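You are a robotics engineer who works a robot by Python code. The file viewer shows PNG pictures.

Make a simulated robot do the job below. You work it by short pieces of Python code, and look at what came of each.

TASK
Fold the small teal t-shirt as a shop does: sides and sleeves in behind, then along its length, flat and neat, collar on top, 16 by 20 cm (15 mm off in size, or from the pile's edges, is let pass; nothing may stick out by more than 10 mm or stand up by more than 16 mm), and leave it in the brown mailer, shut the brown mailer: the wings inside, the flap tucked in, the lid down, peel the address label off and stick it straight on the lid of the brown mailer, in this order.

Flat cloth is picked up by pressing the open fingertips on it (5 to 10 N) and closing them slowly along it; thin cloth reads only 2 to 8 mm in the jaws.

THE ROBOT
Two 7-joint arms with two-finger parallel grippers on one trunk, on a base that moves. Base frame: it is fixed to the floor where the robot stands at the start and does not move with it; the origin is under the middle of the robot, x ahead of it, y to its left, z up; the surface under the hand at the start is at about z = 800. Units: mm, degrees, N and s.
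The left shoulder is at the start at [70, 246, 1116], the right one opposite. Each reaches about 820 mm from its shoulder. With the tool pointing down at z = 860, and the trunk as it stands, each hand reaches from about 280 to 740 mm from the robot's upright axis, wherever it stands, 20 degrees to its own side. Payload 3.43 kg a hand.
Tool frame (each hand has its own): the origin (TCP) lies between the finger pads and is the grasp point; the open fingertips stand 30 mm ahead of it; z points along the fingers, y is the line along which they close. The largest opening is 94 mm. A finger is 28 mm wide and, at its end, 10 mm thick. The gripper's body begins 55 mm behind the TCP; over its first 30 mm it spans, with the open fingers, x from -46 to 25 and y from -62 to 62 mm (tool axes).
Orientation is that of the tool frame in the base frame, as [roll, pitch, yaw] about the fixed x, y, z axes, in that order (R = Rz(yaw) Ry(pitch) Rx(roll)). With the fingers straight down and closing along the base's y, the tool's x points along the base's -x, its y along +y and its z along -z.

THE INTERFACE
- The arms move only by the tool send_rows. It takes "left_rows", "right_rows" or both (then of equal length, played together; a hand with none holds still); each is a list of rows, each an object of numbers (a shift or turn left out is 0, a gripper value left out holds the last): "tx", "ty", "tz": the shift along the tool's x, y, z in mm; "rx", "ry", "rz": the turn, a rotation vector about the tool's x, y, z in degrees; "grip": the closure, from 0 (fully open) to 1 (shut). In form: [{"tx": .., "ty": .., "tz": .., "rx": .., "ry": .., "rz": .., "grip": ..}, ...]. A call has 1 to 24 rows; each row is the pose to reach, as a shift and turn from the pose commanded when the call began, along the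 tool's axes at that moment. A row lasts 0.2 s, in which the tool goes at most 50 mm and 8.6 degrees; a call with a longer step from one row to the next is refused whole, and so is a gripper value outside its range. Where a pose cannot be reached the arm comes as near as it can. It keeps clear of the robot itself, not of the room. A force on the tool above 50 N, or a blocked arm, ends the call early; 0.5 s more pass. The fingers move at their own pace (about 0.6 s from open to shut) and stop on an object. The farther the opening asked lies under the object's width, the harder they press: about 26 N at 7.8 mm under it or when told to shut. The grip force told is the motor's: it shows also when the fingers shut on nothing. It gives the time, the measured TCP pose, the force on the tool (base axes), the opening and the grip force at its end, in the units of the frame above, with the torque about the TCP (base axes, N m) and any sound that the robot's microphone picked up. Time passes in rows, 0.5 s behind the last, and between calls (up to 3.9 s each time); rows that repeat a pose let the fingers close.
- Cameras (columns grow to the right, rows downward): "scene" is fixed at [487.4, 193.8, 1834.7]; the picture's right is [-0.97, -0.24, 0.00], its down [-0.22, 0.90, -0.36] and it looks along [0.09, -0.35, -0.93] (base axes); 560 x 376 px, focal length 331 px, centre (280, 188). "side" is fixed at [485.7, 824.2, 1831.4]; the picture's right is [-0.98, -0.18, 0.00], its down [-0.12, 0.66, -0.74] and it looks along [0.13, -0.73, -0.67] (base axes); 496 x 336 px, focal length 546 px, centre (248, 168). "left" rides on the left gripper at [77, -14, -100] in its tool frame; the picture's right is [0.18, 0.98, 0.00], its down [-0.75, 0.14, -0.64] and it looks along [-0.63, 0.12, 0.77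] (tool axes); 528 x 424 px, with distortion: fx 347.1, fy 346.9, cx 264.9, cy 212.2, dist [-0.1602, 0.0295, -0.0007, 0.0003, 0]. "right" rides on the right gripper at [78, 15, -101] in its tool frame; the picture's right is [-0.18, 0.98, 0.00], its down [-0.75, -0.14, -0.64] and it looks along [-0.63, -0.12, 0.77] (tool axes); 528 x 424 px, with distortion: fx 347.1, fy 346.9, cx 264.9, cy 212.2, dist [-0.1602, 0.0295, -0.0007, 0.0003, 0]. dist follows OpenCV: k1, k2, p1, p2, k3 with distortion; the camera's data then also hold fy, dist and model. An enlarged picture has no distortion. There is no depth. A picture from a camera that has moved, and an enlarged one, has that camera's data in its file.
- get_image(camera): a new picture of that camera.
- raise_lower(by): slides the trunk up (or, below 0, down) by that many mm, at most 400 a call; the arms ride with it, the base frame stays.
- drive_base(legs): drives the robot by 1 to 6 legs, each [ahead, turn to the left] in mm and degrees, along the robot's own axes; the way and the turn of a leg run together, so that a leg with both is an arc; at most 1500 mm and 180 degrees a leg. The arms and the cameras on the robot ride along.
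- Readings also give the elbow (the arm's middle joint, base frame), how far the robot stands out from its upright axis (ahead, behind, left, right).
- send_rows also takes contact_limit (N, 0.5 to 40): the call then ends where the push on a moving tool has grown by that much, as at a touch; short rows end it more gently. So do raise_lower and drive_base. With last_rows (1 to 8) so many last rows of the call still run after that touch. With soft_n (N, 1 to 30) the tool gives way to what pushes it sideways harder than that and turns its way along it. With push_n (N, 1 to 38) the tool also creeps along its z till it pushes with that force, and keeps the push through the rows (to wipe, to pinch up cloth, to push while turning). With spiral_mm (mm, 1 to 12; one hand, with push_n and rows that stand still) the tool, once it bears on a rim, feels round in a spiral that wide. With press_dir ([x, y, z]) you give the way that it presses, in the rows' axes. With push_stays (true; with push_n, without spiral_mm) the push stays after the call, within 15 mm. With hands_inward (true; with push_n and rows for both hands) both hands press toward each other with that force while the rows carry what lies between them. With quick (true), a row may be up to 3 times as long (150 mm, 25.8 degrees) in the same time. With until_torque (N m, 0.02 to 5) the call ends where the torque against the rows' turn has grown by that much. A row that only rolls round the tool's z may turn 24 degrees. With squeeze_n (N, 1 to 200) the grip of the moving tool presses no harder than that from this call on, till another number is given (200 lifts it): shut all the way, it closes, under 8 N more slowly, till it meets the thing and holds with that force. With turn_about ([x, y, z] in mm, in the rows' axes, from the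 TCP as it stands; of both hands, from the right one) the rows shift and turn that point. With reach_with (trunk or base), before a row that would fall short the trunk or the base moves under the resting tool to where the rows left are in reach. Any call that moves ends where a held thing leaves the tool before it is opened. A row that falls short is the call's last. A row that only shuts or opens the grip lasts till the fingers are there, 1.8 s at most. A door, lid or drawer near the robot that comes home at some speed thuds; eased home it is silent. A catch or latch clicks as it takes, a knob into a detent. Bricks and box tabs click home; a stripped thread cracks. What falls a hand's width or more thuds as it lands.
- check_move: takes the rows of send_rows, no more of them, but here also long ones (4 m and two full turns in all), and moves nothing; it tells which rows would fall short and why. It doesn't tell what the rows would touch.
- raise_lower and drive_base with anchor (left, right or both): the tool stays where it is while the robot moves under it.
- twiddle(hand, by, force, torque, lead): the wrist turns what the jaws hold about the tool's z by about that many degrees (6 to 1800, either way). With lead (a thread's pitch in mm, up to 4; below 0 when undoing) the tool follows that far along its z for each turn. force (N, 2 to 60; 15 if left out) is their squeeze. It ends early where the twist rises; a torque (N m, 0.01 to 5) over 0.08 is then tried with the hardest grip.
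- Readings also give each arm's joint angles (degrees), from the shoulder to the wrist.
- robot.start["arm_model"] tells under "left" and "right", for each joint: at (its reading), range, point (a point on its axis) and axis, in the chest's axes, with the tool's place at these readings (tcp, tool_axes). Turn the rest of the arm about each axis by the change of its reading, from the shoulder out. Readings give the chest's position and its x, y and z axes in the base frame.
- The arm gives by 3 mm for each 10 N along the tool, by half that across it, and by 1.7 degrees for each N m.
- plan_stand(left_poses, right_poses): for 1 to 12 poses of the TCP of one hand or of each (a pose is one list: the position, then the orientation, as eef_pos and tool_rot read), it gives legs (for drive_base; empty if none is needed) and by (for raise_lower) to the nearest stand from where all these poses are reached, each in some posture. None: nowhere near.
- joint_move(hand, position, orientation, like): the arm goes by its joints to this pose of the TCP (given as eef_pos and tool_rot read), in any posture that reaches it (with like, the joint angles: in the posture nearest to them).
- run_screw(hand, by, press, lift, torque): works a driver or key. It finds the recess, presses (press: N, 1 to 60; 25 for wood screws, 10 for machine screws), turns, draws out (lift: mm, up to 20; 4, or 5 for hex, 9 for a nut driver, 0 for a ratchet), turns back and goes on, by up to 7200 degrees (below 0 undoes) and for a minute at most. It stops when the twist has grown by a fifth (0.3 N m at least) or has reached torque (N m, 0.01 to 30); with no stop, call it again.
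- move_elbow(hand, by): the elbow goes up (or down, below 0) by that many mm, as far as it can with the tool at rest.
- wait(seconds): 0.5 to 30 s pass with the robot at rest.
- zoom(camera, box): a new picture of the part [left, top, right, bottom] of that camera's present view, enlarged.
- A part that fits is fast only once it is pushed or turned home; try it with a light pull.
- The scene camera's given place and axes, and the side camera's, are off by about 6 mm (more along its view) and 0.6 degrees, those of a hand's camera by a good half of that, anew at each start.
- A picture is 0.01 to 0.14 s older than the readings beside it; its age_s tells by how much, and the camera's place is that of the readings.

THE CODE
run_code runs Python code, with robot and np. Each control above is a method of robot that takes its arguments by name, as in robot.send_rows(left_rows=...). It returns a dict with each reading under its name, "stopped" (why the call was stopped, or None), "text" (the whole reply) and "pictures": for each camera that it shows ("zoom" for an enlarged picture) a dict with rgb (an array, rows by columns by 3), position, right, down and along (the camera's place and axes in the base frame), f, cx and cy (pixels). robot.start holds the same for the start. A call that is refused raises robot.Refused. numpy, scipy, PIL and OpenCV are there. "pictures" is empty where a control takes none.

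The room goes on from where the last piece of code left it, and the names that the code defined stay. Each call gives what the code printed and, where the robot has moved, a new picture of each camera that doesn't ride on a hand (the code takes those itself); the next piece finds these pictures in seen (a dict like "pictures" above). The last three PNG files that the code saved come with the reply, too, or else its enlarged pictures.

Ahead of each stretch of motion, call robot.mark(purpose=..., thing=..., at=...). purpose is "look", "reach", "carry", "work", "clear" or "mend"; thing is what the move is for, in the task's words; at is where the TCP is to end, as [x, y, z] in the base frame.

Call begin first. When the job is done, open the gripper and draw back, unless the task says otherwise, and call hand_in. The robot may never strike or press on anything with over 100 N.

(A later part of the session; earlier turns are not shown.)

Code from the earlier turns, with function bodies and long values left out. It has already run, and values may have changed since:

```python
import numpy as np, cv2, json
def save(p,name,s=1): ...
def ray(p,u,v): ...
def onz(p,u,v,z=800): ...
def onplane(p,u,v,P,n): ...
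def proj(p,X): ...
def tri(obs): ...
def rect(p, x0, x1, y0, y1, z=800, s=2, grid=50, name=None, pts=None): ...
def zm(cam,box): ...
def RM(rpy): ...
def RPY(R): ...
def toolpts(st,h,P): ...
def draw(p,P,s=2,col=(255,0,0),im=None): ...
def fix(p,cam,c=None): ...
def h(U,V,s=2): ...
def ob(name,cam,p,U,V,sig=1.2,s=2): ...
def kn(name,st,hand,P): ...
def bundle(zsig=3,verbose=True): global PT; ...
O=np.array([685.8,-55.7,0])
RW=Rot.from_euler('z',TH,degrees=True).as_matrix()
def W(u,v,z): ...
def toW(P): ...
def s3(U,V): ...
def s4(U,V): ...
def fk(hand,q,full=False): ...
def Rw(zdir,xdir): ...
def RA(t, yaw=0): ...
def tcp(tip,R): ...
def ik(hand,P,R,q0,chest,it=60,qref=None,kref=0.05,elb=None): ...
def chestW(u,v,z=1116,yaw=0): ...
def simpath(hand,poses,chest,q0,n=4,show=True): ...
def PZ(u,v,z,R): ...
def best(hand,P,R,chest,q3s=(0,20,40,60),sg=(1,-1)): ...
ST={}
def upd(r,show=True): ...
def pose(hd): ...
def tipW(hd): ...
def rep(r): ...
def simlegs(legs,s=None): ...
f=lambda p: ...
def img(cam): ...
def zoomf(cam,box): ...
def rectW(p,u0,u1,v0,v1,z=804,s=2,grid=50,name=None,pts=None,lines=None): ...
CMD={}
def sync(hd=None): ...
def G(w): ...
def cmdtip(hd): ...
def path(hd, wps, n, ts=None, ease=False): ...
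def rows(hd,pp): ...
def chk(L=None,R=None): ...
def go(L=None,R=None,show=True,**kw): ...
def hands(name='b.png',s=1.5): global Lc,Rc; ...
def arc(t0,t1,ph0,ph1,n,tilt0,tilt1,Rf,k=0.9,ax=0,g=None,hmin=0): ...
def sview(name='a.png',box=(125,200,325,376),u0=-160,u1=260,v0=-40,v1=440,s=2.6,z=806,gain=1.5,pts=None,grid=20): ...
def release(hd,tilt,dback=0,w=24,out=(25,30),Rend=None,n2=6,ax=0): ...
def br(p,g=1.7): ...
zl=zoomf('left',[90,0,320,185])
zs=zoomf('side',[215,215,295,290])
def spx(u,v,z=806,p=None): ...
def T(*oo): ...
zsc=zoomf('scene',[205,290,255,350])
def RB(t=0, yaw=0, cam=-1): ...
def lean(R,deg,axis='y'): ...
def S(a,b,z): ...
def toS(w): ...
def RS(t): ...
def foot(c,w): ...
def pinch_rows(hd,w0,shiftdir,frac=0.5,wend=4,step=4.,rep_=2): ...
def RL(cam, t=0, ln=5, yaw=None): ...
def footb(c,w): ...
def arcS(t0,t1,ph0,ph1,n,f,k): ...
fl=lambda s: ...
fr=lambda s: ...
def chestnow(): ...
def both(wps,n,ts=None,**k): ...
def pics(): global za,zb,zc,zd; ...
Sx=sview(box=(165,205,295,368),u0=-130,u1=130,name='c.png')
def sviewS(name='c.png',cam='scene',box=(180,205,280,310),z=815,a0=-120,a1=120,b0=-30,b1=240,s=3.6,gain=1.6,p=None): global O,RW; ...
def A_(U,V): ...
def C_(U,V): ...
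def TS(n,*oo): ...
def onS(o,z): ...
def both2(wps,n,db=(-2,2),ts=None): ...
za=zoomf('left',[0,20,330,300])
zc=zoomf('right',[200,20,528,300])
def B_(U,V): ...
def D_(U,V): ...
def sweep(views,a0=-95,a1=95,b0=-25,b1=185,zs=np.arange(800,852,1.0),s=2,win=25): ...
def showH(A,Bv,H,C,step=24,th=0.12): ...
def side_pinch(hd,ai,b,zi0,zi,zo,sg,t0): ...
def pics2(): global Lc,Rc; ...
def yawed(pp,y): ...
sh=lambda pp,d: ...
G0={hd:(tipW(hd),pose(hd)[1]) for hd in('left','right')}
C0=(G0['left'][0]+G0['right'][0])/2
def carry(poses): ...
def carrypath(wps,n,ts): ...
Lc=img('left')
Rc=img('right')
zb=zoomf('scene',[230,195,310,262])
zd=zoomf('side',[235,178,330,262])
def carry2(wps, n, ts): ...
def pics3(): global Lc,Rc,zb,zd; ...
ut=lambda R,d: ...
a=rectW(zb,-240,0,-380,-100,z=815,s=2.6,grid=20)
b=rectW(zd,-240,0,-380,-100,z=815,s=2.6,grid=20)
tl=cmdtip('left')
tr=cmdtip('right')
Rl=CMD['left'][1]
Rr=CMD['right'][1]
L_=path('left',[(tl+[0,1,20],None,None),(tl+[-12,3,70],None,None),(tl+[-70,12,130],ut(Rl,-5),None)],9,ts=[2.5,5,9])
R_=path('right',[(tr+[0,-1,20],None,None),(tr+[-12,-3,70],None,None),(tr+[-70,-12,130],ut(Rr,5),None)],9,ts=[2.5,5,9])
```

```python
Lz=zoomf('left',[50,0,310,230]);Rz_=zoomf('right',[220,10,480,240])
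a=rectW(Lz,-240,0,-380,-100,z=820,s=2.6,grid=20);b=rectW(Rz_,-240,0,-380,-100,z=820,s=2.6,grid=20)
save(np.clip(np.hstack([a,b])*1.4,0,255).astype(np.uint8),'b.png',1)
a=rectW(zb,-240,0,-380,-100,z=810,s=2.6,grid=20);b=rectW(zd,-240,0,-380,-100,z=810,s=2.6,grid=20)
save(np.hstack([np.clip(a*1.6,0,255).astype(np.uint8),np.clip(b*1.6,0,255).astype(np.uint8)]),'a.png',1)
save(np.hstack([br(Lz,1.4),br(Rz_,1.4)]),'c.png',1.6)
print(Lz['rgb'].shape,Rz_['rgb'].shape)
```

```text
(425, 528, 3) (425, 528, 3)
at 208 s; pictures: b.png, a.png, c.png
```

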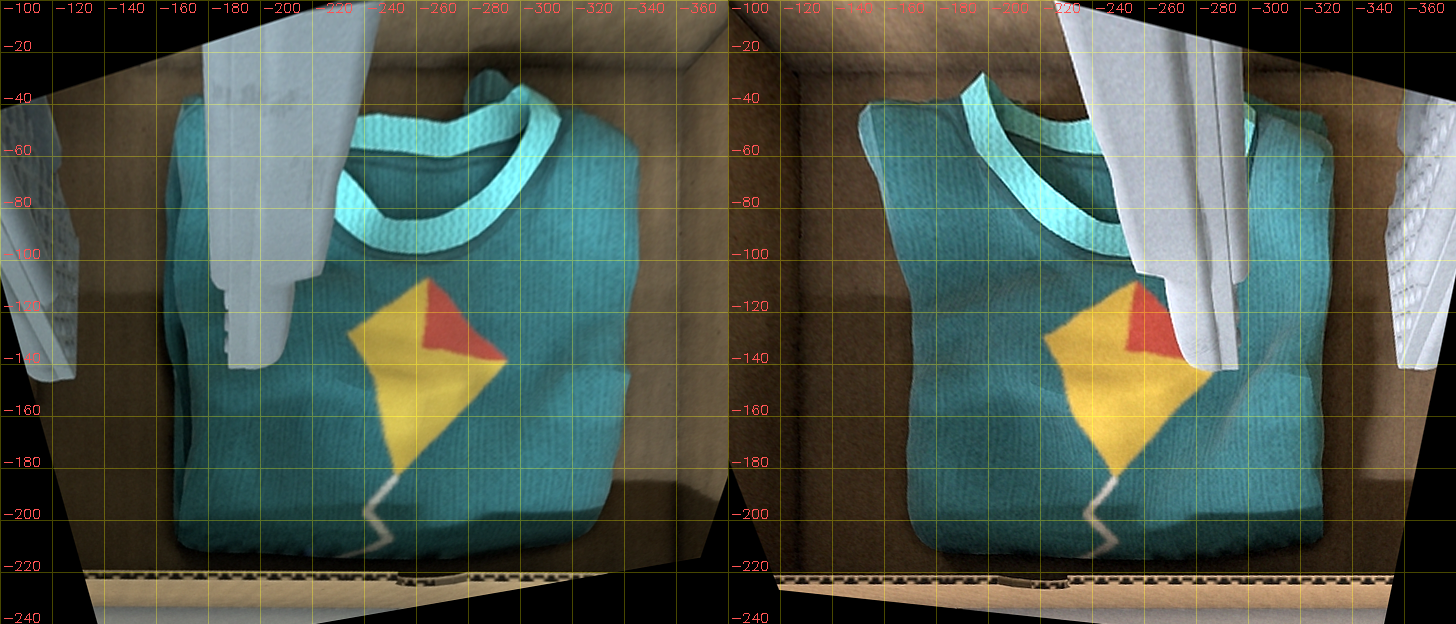

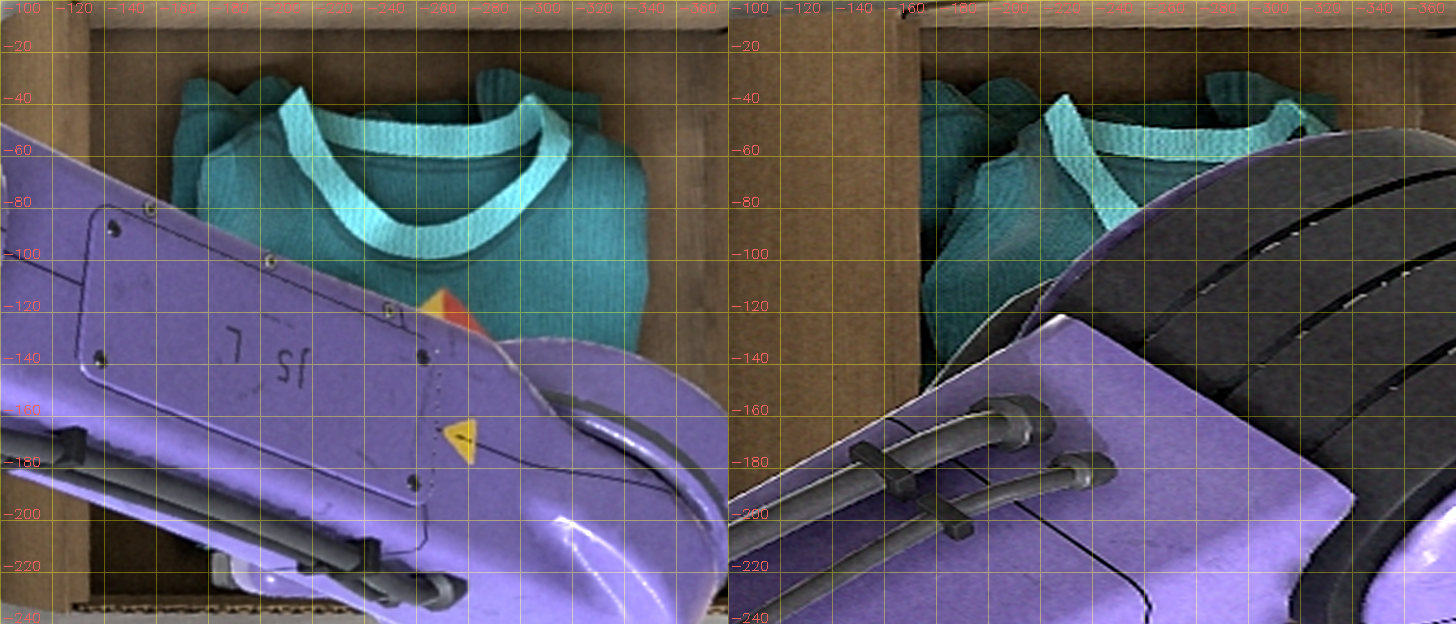

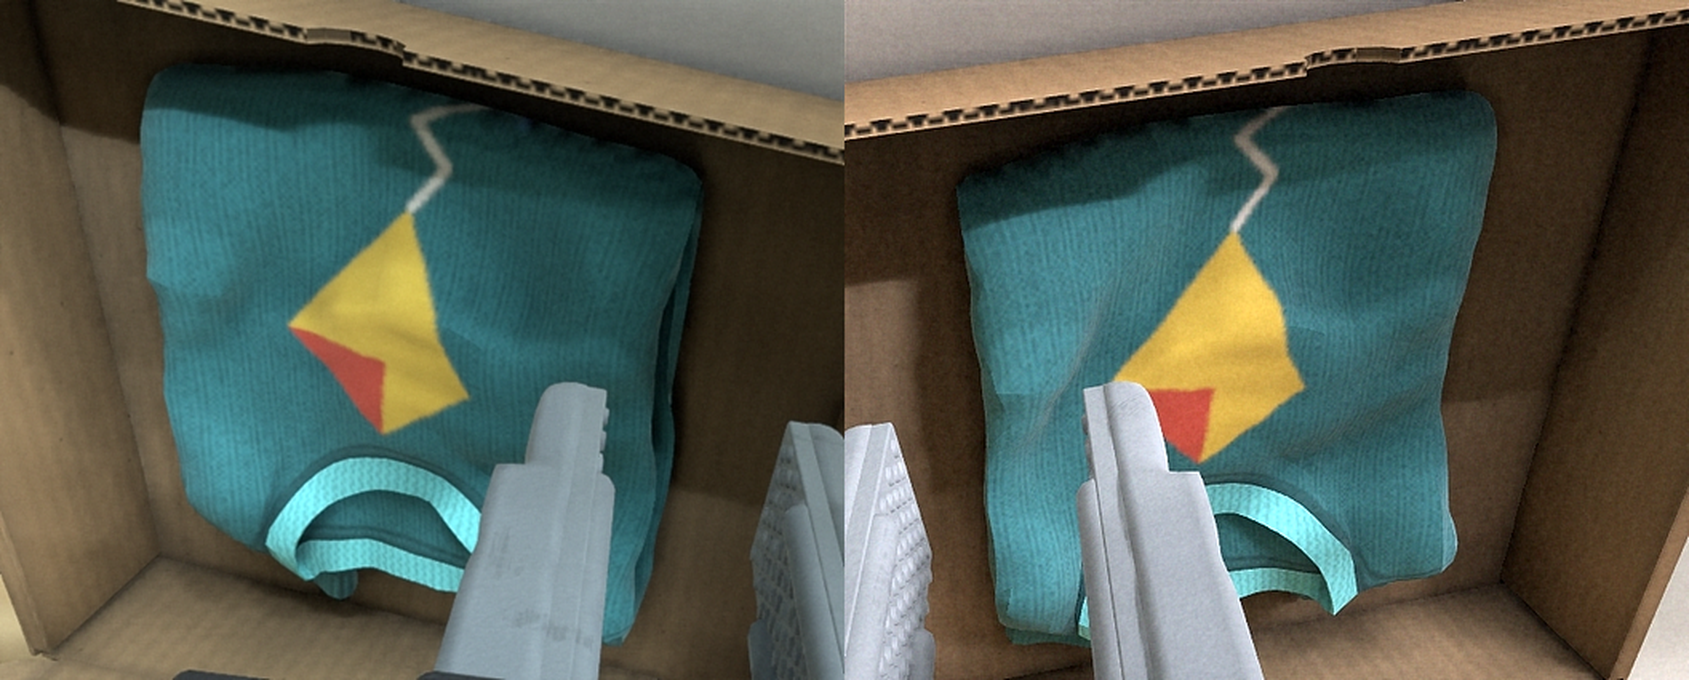

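```python
def sweepW(views,u0=-225,u1=-15,v0=-345,v1=-150,zs=np.arange(803,865,1.0),s=2,win=25):
    A=u1-np.arange(int((u1-u0)*s))/s;Bv=v1-np.arange(int((v1-v0)*s))/s
    AA,BB=np.meshgrid(A,Bv,indexing='ij');gs=[]
    for p in views:
        rgb=p['rgb'].astype(np.float32);g=np.log(rgb.sum(2)+20)
        m=((rgb[...,1]>rgb[...,0]*1.3)&(rgb[...,1]>rgb[...,2]*0.8))|((rgb[...,0]>rgb[...,2]*2.2)&(rgb[...,0]>130))
        gs.append((g,m.astype(np.float32)))
    sc=[]
    for z in zs:
        X=np.stack([AA,BB,np.full_like(AA,z)],-1)@RW.T+O;ims=[]
        for p,(g,m) in zip(views,gs):
            uv=proj(p,X).astype(np.float32);I=cv2.remap(g,uv[...,0],uv[...,1],cv2.INTER_LINEAR);M=cv2.remap(m,uv[...,0],uv[...,1],cv2.INTER_LINEAR)
            I=cv2.GaussianBlur(I,(0,0),1.3)-cv2.GaussianBlur(I,(0,0),5)
            I=I/np.sqrt(cv2.GaussianBlur(I*I,(0,0),win/4)+1e-6);ims.append((I,M))
        tot=0;wt=0
        for i in range(len(ims)):
            for j in range(i):
                M=ims[i][1]*ims[j][1];tot=tot+ims[i][0]*ims[j][0]*M;wt=wt+M
        sc.append(cv2.GaussianBlur(tot,(0,0),win/3)/(cv2.GaussianBlur(wt,(0,0),win/3)+0.3))
    sc=np.array(sc);from scipy.ndimage import gaussian_filter1d as gf
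    sc=gf(sc,0.8,axis=0);return A,Bv,zs[sc.argmax(0)],sc.max(0)
def showW(A,Bv,H,C,step=24,th=0.15):
    print('    v:',' '.join('%4d'%b for b in Bv[step//2::step]))
    for i in range(step//2,len(A),step): print('%6d'%A[i],' '.join('%4d'%(H[i,j]-800) if C[i,j]>th else '   .' for j in range(step//2,len(Bv),step)))
zs_=zoomf('scene',[245,122,305,182])
hm=sweepW([Lz,Rz_,zs_]);showW(*hm)
zd2=zoomf('side',[236,135,306,195])
save(np.hstack([br(zs_,2)[:336,90:470],br(zd2,2)[:,40:450]]),'a.png',2)
```

```text
v: -156 -168 -180 -192 -204 -216 -228 -240 -252 -264 -276 -288 -300 -312 -324 -336
   -21    .    .    .    .    .    .    .    .    .    .    .    .    .    .    .    .
   -33    .    .    .   20    3    .    .    .    .    .    .   22    .    .    .    .
   -45    .   14    .   32   34   18   19   25   26   24   27   27   31    .   21    .
   -57   30   42   29   33   33   36   20   23   25   23   25   26   34   35   35    .
   -69   26   38    .   56   35   37   37   51   50   23   62   28   32   33   40    .
   -81    .   24    .    .   32   34   36   32   50   25   25   25   30   39   40   33
   -93    .   27    .    .    4   33   30   26   25   25   24   23   30   34   38   36
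  -105    .   20   16    .    .   19   27   27   25   26   25   25   29   30   36   36
  -117    .   18   24    .    .   40   32   30   29   29   26   27   28   30   53   35
  -129    .   21    .    .   46    7   32   32   31   31   27   25    .   31   48   33
  -141    .   22   22   22   32    .   35   12    6   32   41   25   49   40   36    .
  -153    .   16    .   28   33   34   36   37   41   29   26   26   38   42   41    .
  -165    .   17   37   34   33   48   28   35   55   25   27   46   39   41   37    .
  -177    .   17    .    .   33   24   56   29   26   24   50   33   38   40   30    .
  -189    .   22    5   32    3    9   22   23   24   25    .   32    3    3    4    .
  -201    .   19   35   35   50   25   24   23   24   24   27   30   33   31   28    .
  -213    .    .   19   14    3    .    .    .    .   19   21   17   60    .    .    .
at 208 s; pictures: a.png
```

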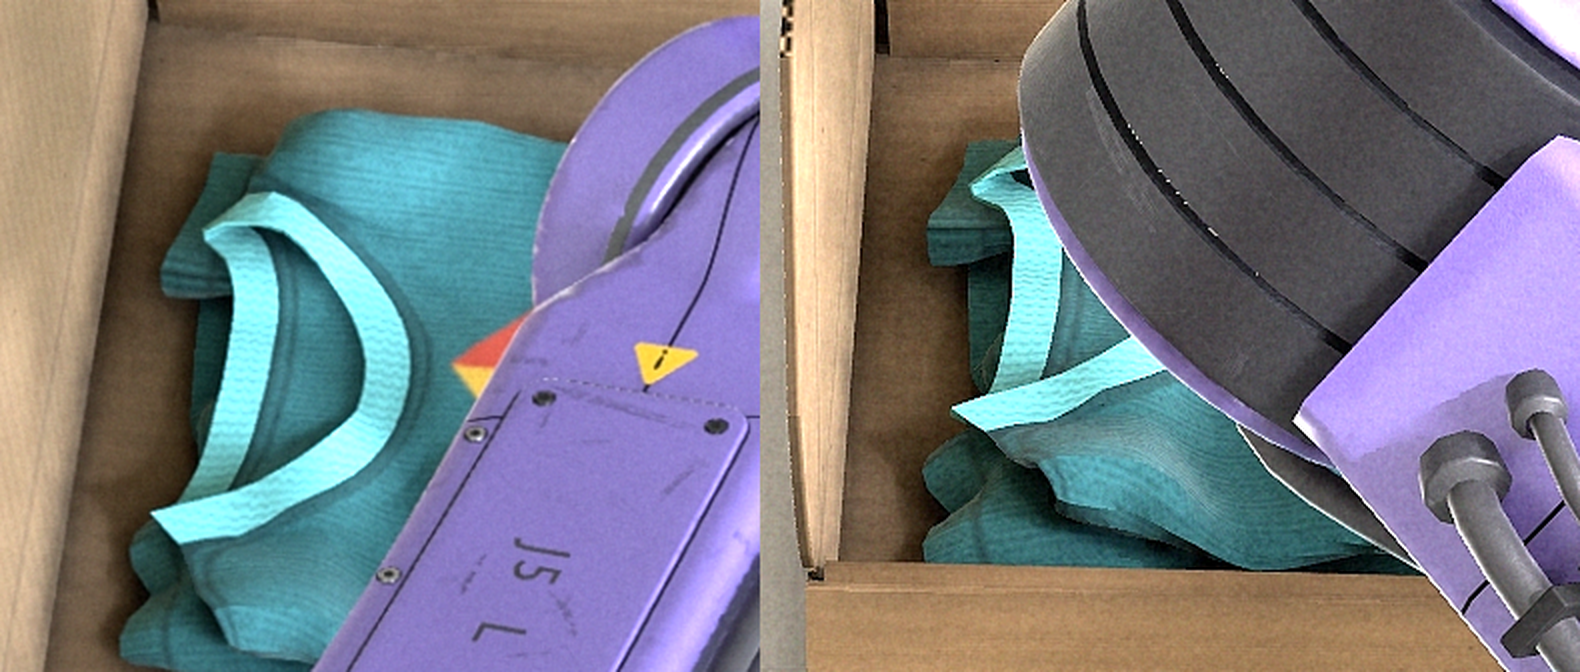

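```python
for k,v in list(globals().items()):
    if isinstance(v,dict) and 'rgb' in v:
        print(k,v['rgb'].shape,toW(np.array(v['position'])).round(0),round(float(v['f'])),(RW.T@np.array(v['along'])).round(2))
    elif isinstance(v,(list,tuple)) and len(v) and isinstance(v[0],dict) and 'rgb' in v[0]:
        print('list',k,len(v))
import os,glob
print(sorted([(round(os.path.getmtime(f)),f) for f in glob.glob('*.png')]))
print(C0,G0['left'][0],G0['right'][0])
```

```text
p (424, 528, 3) [-171.  353.  992.] 347 [ 0.7  -0.08 -0.71]
z1 (376, 560, 3) [-160.  276. 1835.] 707 [ 0.04 -0.36 -0.93]
z2 (376, 560, 3) [-160.  276. 1835.] 777 [ 0.04 -0.36 -0.93]
z3 (336, 496, 3) [ -71.  900. 1831.] 966 [ 0.02 -0.74 -0.67]
L0 (424, 528, 3) [-326.  156. 1187.] 347 [ 0.64  0.03 -0.77]
R0 (424, 528, 3) [-338. -247. 1225.] 347 [ 0.61 -0.21 -0.77]
S0 (376, 560, 3) [-160.  276. 1835.] 331 [ 0.04 -0.36 -0.93]
D0 (336, 496, 3) [ -71.  900. 1831.] 546 [ 0.02 -0.74 -0.67]
Z1 (376, 560, 3) [-160.  276. 1835.] 707 [ 0.04 -0.36 -0.93]
Z2 (376, 560, 3) [-160.  276. 1835.] 777 [ 0.04 -0.36 -0.93]
Z3 (336, 496, 3) [ -71.  900. 1831.] 966 [ 0.02 -0.74 -0.67]
Zc (376, 560, 3) [-160.  276. 1835.] 1992 [ 0.04 -0.36 -0.93]
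Zl (376, 560, 3) [-160.  276. 1835.] 2058 [ 0.04 -0.36 -0.93]
Zl2 (336, 496, 3) [ -71.  900. 1831.] 3058 [ 0.02 -0.74 -0.67]
Zs (425, 528, 3) [-326.  156. 1187.] 936 [ 0.64  0.03 -0.77]
Zlt (425, 528, 3) [-326.  156. 1187.] 486 [ 0.64  0.03 -0.77]
Zrt (425, 528, 3) [-338. -247. 1225.] 486 [ 0.61 -0.21 -0.77]
Zg (336, 496, 3) [ -71.  900. 1831.] 1835 [ 0.02 -0.74 -0.67]
Zg2 (336, 496, 3) [ -71.  900. 1831.] 1835 [ 0.02 -0.74 -0.67]
Bs (376, 560, 3) [-160.  276. 1835.] 1244 [ 0.04 -0.36 -0.93]
Bd (336, 496, 3) [ -71.  900. 1831.] 1835 [ 0.02 -0.74 -0.67]
Br (425, 528, 3) [-338. -247. 1225.] 378 [ 0.61 -0.21 -0.77]
Ss (376, 560, 3) [-160.  276. 1835.] 777 [ 0.04 -0.36 -0.93]
Sd (336, 496, 3) [ -71.  900. 1831.] 1042 [ 0.02 -0.74 -0.67]
Sl (425, 528, 3) [-326.  156. 1187.] 291 [ 0.64  0.03 -0.77]
Zb (376, 560, 3) [-160.  276. 1835.] 550 [ 0.04 -0.36 -0.93]
Zl3 (376, 560, 3) [-160.  276. 1835.] 829 [ 0.04 -0.36 -0.93]
Zl4 (336, 496, 3) [ -71.  900. 1831.] 1079 [ 0.02 -0.74 -0.67]
a3 (376, 560, 3) [-163.  274. 1839.] 829 [ 0.04 -0.37 -0.93]
a4 (336, 496, 3) [ -71.  894. 1830.] 1079 [ 0.03 -0.74 -0.67]
sc (376, 560, 3) [-163.  274. 1839.] 550 [ 0.04 -0.37 -0.93]
L1 (424, 528, 3) [-132.  221. 1242.] 347 [ 0.64  0.01 -0.77]
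R1 (424, 528, 3) [-115.  114. 1081.] 347 [-0.12 -0.63 -0.77]
Lc (424, 528, 3) [-268. -136. 1086.] 347 [ 0.63 -0.04 -0.78]
Rc (424, 528, 3) [-263. -356. 1084.] 347 [ 0.6   0.08 -0.79]
Sx (376, 560, 3) [-163.  274. 1839.] 763 [ 0.04 -0.37 -0.93]
zl (425, 528, 3) [  60.  362. 1001.] 702 [-0.08 -0.63 -0.77]
zr (425, 528, 3) [ 14. 104. 979.] 721 [-0.31 -0.63 -0.71]
zs (336, 496, 3) [ -71.  894. 1830.] 2446 [ 0.03 -0.74 -0.67]
zsc (376, 560, 3) [-163.  274. 1839.] 2073 [ 0.04 -0.37 -0.93]
za (425, 528, 3) [ 26. 199. 946.] 416 [-0.62 -0.26 -0.74]
zb (376, 560, 3) [-163.  274. 1839.] 1184 [ 0.04 -0.37 -0.93]
zc (425, 528, 3) [-144.  -12.  937.] 414 [ 0.62  0.05 -0.78]
zd (336, 496, 3) [ -71.  894. 1830.] 1668 [ 0.03 -0.74 -0.67]
Lz (425, 528, 3) [-268. -136. 1086.] 561 [ 0.63 -0.04 -0.78]
Rz_ (425, 528, 3) [-263. -356. 1084.] 567 [ 0.6   0.08 -0.79]
zs_ (376, 560, 3) [-163.  274. 1839.] 2073 [ 0.04 -0.37 -0.93]
zd2 (336, 496, 3) [ -71.  894. 1830.] 3058 [ 0.03 -0.74 -0.67]
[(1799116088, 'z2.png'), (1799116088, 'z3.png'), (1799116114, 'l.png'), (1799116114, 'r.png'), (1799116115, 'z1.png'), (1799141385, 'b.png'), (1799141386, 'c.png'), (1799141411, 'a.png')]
[ -6.94232399  93.91574412 808.31647033] [ 38.39177878  96.34534392 808.70687536] [-52.27642675  91.48614431 807.92606531]
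at 208 s; pictures: none, as the robot has not moved
```

```python
ims=[np.clip(rectW(p_,-120,110,-30,220,z=820,s=2.0,grid=20)*1.4,0,255).astype(np.uint8) for p_ in (zsc,zs,Sx,za,zc,zl)]
save(np.vstack([np.hstack(ims[:3]),np.hstack(ims[3:])]),'a.png',1)
```

```text
at 208 s; pictures: a.png
```

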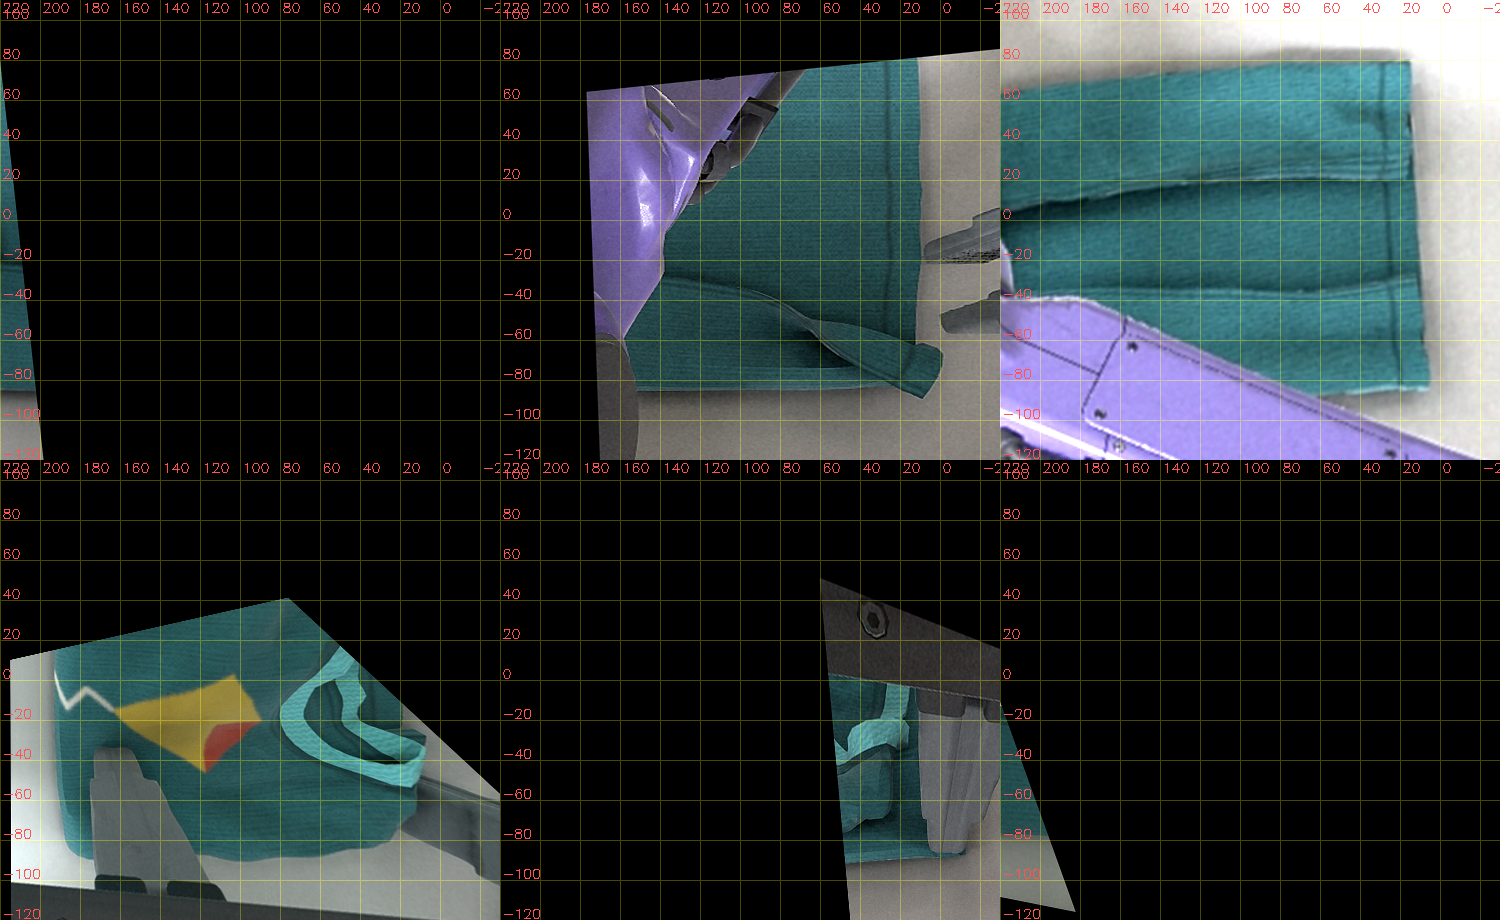

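```python
def avg(cam,box,n=6):
    ps=[zoomf(cam,box) for _ in range(n)];p=dict(ps[0]);p['rgb']=np.mean([q['rgb'].astype(np.float32) for q in ps],0);return p
def enh(p,g=0.6,k=1.0):
    x=np.clip(p['rgb'].astype(np.float32)*k/255,0,1)**g
    return (x*255).astype(np.uint8)
zs_=avg('scene',[245,122,305,182]);zd2=avg('side',[236,135,306,195])
save(np.hstack([enh(zs_,0.8,3)[40:376,120:330],enh(zd2,0.8,3.5)[:,80:290]]),'a.png',3.2)
Lq=avg('left',[90,150,200,230]);Rq=avg('right',[240,170,410,250])
save(np.hstack([enh(Lq,0.8,1.6),enh(Rq,0.8,1.6)]),'b.png',1.5)
```

```text
at 208 s; pictures: a.png, b.png
```

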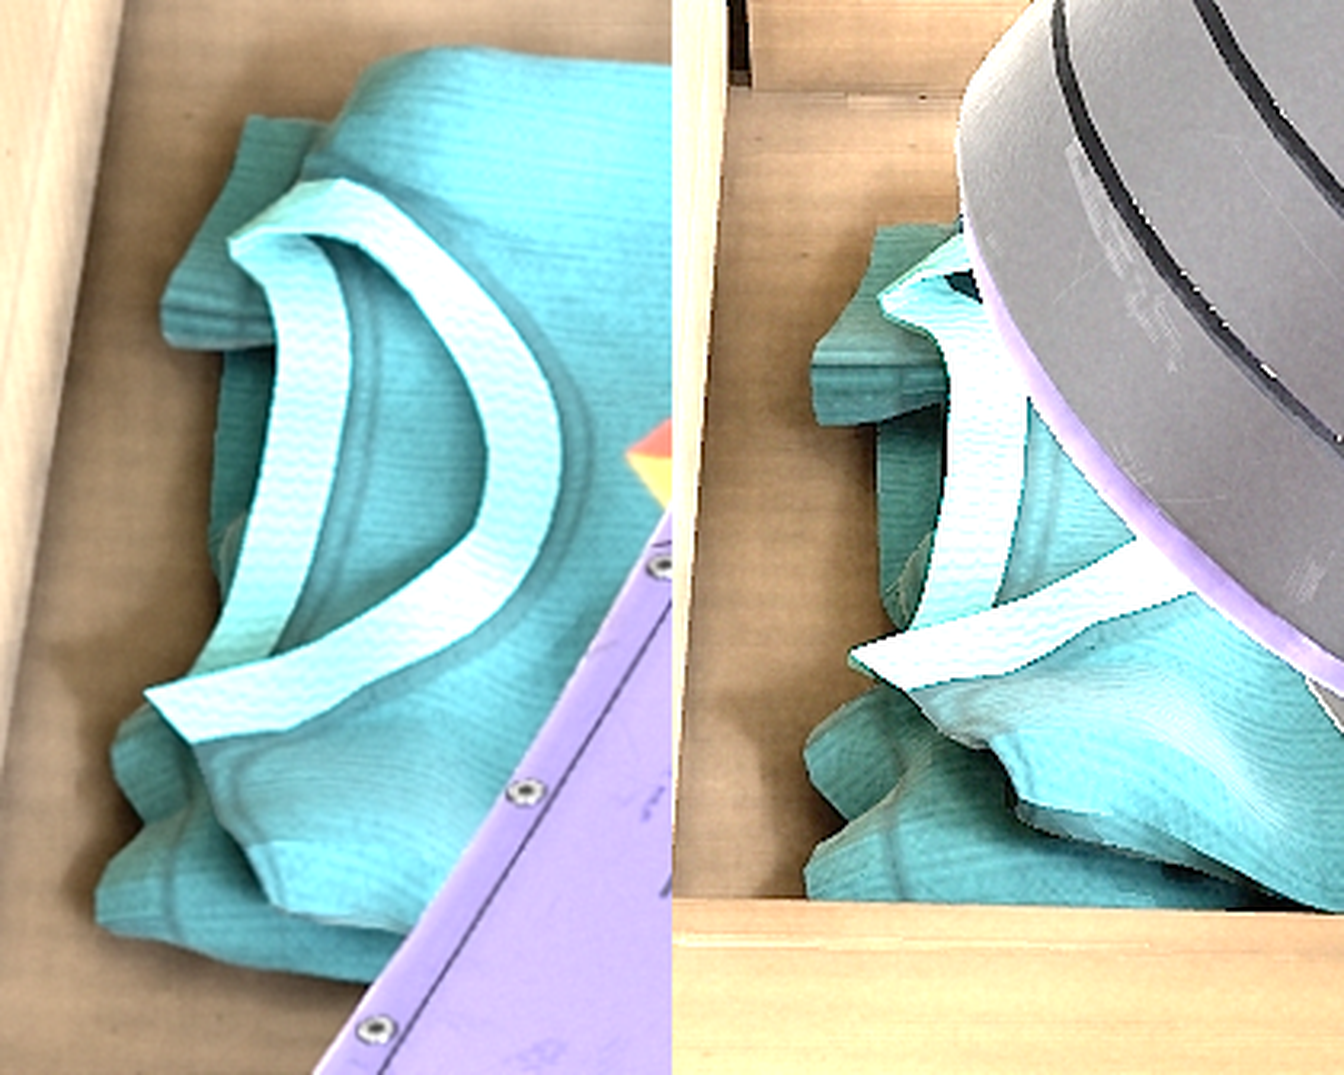

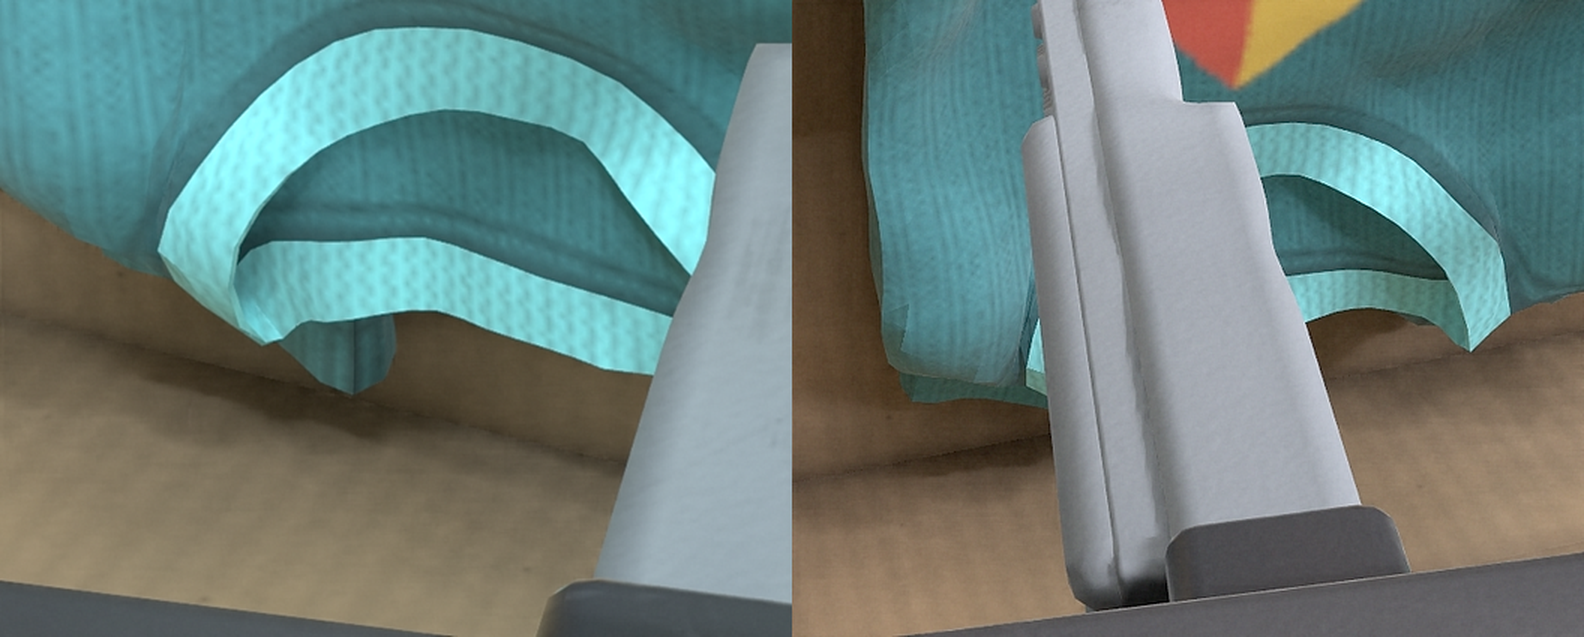

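```python
import inspect;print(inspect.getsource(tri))
sA=lambda x,y:(zs_,(x/3.2+120,y/3.2+40));sD=lambda x,y:(zd2,((x-672)/3.2+80,y/3.2))
print('right seam end');T(sA(163,300),sD(812,350),(Lq,(352/1.5,393/1.5)))
print('right flap outer corner');T(sA(248,118),sD(877,227),(Rq,((902-792)/1.5,396/1.5)))
print('right flap inner corner');T(sA(172,346),sD(820,424))
print('left corner');T(sA(98,905),sD(807,880))
print('left flap tip');T(sA(110,748),sD(805,750))
print('collar tips');T(sA(145,692),sD(850,655),(Rq,((1471-792)/1.5,350/1.5)));T(sA(229,241),sD(879,298),(Lq,(265/1.5,343/1.5)))
print('left shoulder');T(sA(272,905),sD(1015,805))
for z in (804,810,816):
    print(z,[toW(onz(zs_,sA(x,y)[1],z)).round(0) for x,y in((222,355),(212,450),(210,540))],[toW(onz(zd2,sD(x,y)[1],z)).round(0) for x,y in((876,430),(877,520),(882,590))])
```

```text
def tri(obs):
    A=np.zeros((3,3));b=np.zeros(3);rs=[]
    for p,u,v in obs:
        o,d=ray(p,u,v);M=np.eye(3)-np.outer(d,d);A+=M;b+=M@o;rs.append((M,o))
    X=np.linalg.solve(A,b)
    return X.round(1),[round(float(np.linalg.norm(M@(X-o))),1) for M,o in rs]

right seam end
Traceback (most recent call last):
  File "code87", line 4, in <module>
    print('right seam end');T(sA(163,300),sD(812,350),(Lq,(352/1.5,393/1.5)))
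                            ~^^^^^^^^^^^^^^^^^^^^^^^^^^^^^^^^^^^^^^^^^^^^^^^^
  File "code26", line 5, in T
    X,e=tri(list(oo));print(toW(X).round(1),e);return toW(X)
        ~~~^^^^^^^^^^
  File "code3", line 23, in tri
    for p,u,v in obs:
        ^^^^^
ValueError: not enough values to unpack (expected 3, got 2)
at 208 s; pictures: none, as the robot has not moved
```

```python
sA=lambda x,y:(zs_,x/3.2+120,y/3.2+40);sD=lambda x,y:(zd2,(x-672)/3.2+80,y/3.2)
print('right seam end');T(sA(163,300),sD(812,350),(Lq,352/1.5,393/1.5))
print('right flap outer corner');T(sA(248,118),sD(877,227),(Rq,(902-792)/1.5,396/1.5))
print('right flap inner corner');T(sA(172,346),sD(820,424))
print('left corner');T(sA(98,905),sD(807,880))
print('left flap tip');T(sA(110,748),sD(805,750))
print('collar tips');T(sA(145,692),sD(850,655),(Rq,(1471-792)/1.5,350/1.5));T(sA(229,241),sD(879,298),(Lq,265/1.5,343/1.5))
print('left shoulder');T(sA(272,905),sD(1015,805))
for z in (804,810,816):
    print(z,[toW(onz(*sA(x,y),z)).round(0) for x,y in((222,355),(212,450),(210,540))],[toW(onz(*sD(x,y),z)).round(0) for x,y in((876,430),(877,520),(882,590))])
```

```text
right seam end
[ -28.5 -284.9  822.9] [0.4, 0.8, 0.6]
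right flap outer corner
[ -37.5 -329.4  811.2] [0.6, 1.0, 1.0]
right flap inner corner
[ -29.6 -282.1  810.9] [0.0, 0.0]
left corner
[ -31.7 -172.5  815. ] [0.1, 0.1]
left flap tip
[ -30.1 -201.9  814.5] [0.2, 0.2]
collar tips
[ -37.1 -204.6  831.5] [0.7, 0.2, 0.9]
[ -38.6 -295.3  826.5] [0.2, 0.3, 0.4]
left shoulder
[ -63.  -165.7  837.7] [0.3, 0.3]
804 [array([ -38., -285.,  804.]), array([ -38., -266.,  804.]), array([ -40., -248.,  804.])] [array([ -38., -289.,  804.]), array([ -39., -267.,  804.]), array([ -41., -251.,  804.])]
810 [array([ -38., -282.,  810.]), array([ -39., -263.,  810.]), array([ -41., -245.,  810.])] [array([ -39., -282.,  810.]), array([ -39., -260.,  810.]), array([ -41., -244.,  810.])]
816 [array([ -39., -278.,  816.]), array([ -40., -260.,  816.]), array([ -42., -242.,  816.])] [array([ -39., -275.,  816.]), array([ -40., -254.,  816.]), array([ -41., -237.,  816.])]
at 208 s; pictures: none, as the robot has not moved
```

```python
import linecache
def RT(sg,t,p=0,yaw=0):
    # closing along v, camera toward the robot; sg=+1 left side (fingers lean to -v), p: fingers lean to +u
    R=RB(p,yaw);return ut(R,-sg*t)
print((RW.T@RT(1,12,3)).round(2).T,(RW.T@RT(-1,12,3)).round(2).T)
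sync()
L_=path('left',[((-130,-166,900),RT(1,11,3),44),((-96,-173,862),RT(1,12,3),44),((-95,-174,840),RT(1,12,3),44)],9,ts=[4,7.3,9])
R_=path('right',[((-130,-328,900),RT(-1,11,3),44),((-96,-323,862),RT(-1,12,3),44),((-95,-322,842),RT(-1,12,3),44)],9,ts=[4,7.3,9])
if chk(L_,R_):
    robot.mark(purpose='mend',thing='small teal t-shirt: hem curled under',at=W(-95,-168,840).tolist())
    r=go(L_,R_)
    pics3()
```

```text
[[-1.   -0.01 -0.05]
 [ 0.    0.98 -0.21]
 [ 0.05 -0.21 -0.98]] [[-1.    0.01 -0.05]
 [ 0.    0.98  0.21]
 [ 0.05  0.21 -0.98]]
every row is in reach
t 210.8 stopped: None base [181.1, 102.7, -21.1] chest z 1165.4
  extra {"left joints allow a turn about the tool's z of": [290.0, -60.0], "right joints allow a turn about the tool's z of": [200.0, -190.0]}
  left tip [ -94.9 -174.3  839.5] z [ 0.05 -0.21 -0.98] x [-1.   -0.01 -0.05] F [ 0.9 -0.4 -0.6] w 43.5 gf 0.1 q [96, -16, 57, 56, -51, -63, 114] elb [-111.  184. 1179.]
  right tip [ -94.9 -321.5  841.5] z [ 0.05  0.21 -0.98] x [-1.    0.01 -0.05] F [-0.8 -0.5 -0.1] w 44.0 gf 0.0 q [86, 42, 77, 62, -46, -89, 13] elb [-419. -285. 1142.]
at 211 s; pictures: scene, side, b.png, a.png
```

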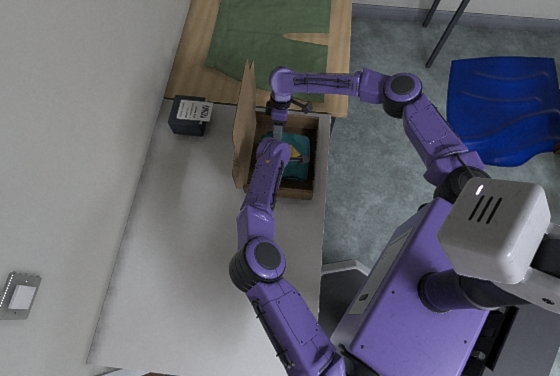

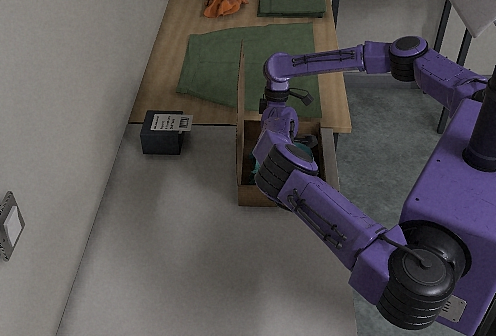

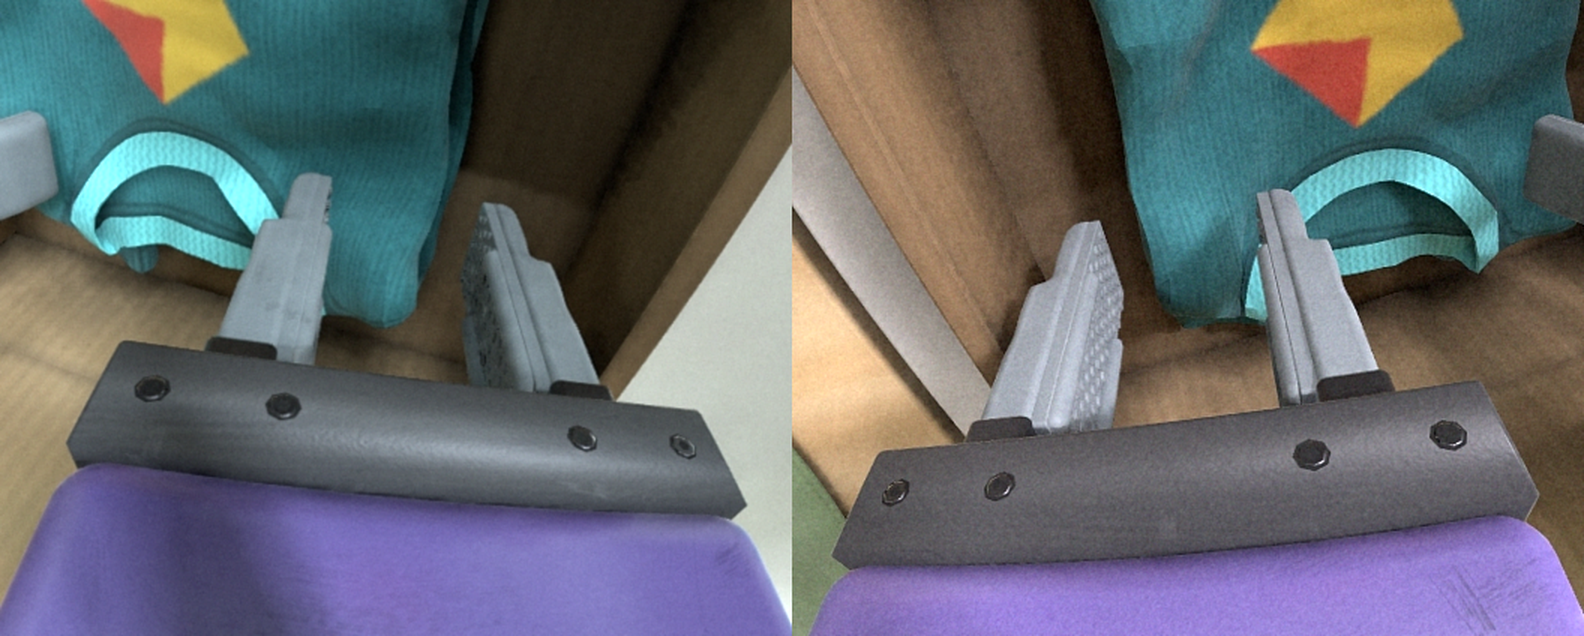

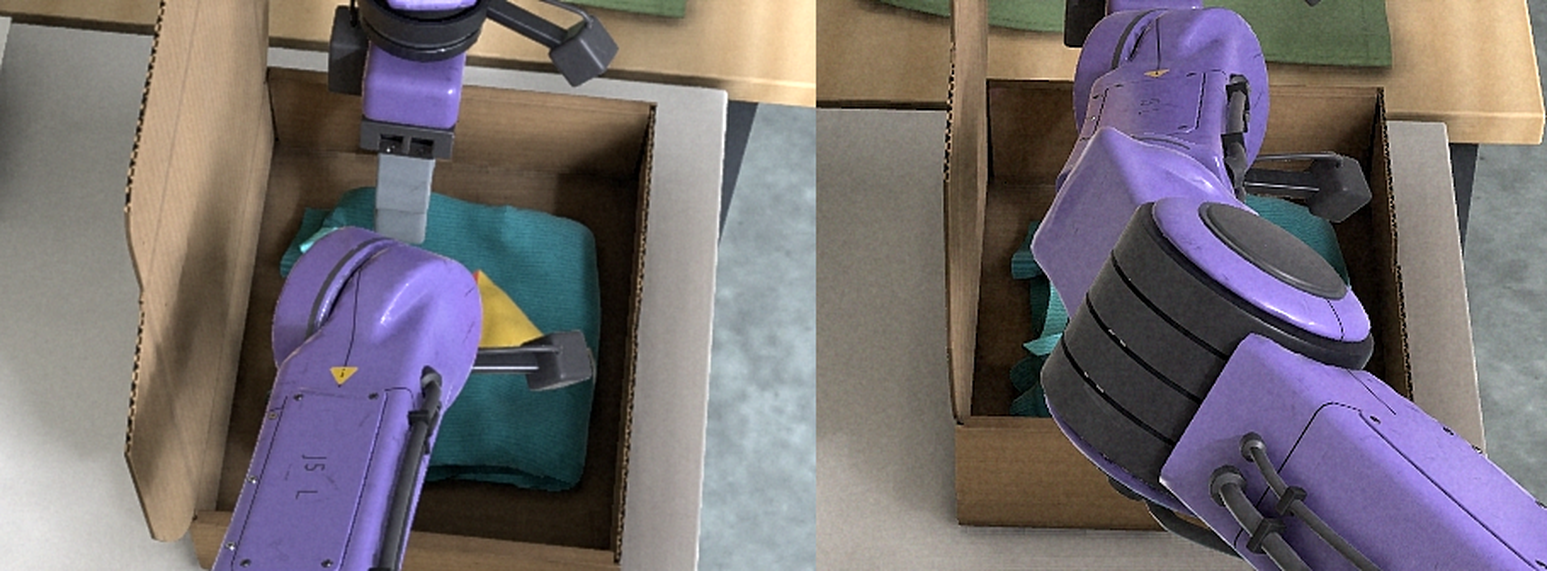

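```python
L_=path('left',[((-95,-174,815),None,44)],4);R_=path('right',[((-95,-322,815),None,44)],4)
if chk(L_,R_):
    r=go(L_,R_,show=False); r=go([L_[-1]]*5,[R_[-1]]*5,push_n=6)
print(ST['left_wrist_torque']@RW,ST['right_wrist_torque']@RW)
pics3()
```

```text
every row is in reach
t 213.3 stopped: None base [181.1, 102.7, -21.1] chest z 1165.0
  extra {'left_mean force': [0.66, -0.25, 1.76], 'right_mean force': [0.01, -1.37, 1.62], "left joints allow a turn about the tool's z of": [290.0, -60.0], "right joints allow a turn about the tool's z of": [200.0, -190.0]}
  left tip [ -94.6 -175.5  809.5] z [ 0.05 -0.21 -0.98] x [-1.   -0.01 -0.05] F [0.3 1.9 6. ] w 43.5 gf 0.1 q [92, -19, 55, 51, -52, -62, 111] elb [-120.  177. 1158.]
  right tip [ -95.2 -319.6  810.1] z [ 0.05  0.21 -0.98] x [-1.    0.01 -0.05] F [ 0.3 -2.3  2.4] w 44.1 gf 0.2 q [82, 40, 78, 60, -49, -85, 11] elb [-413. -280. 1125.]
[0.25913962 0.11378338 0.02      ] [ 0.05648442 -0.02845189  0.02      ]
at 214 s; pictures: scene, side, b.png, a.png
```

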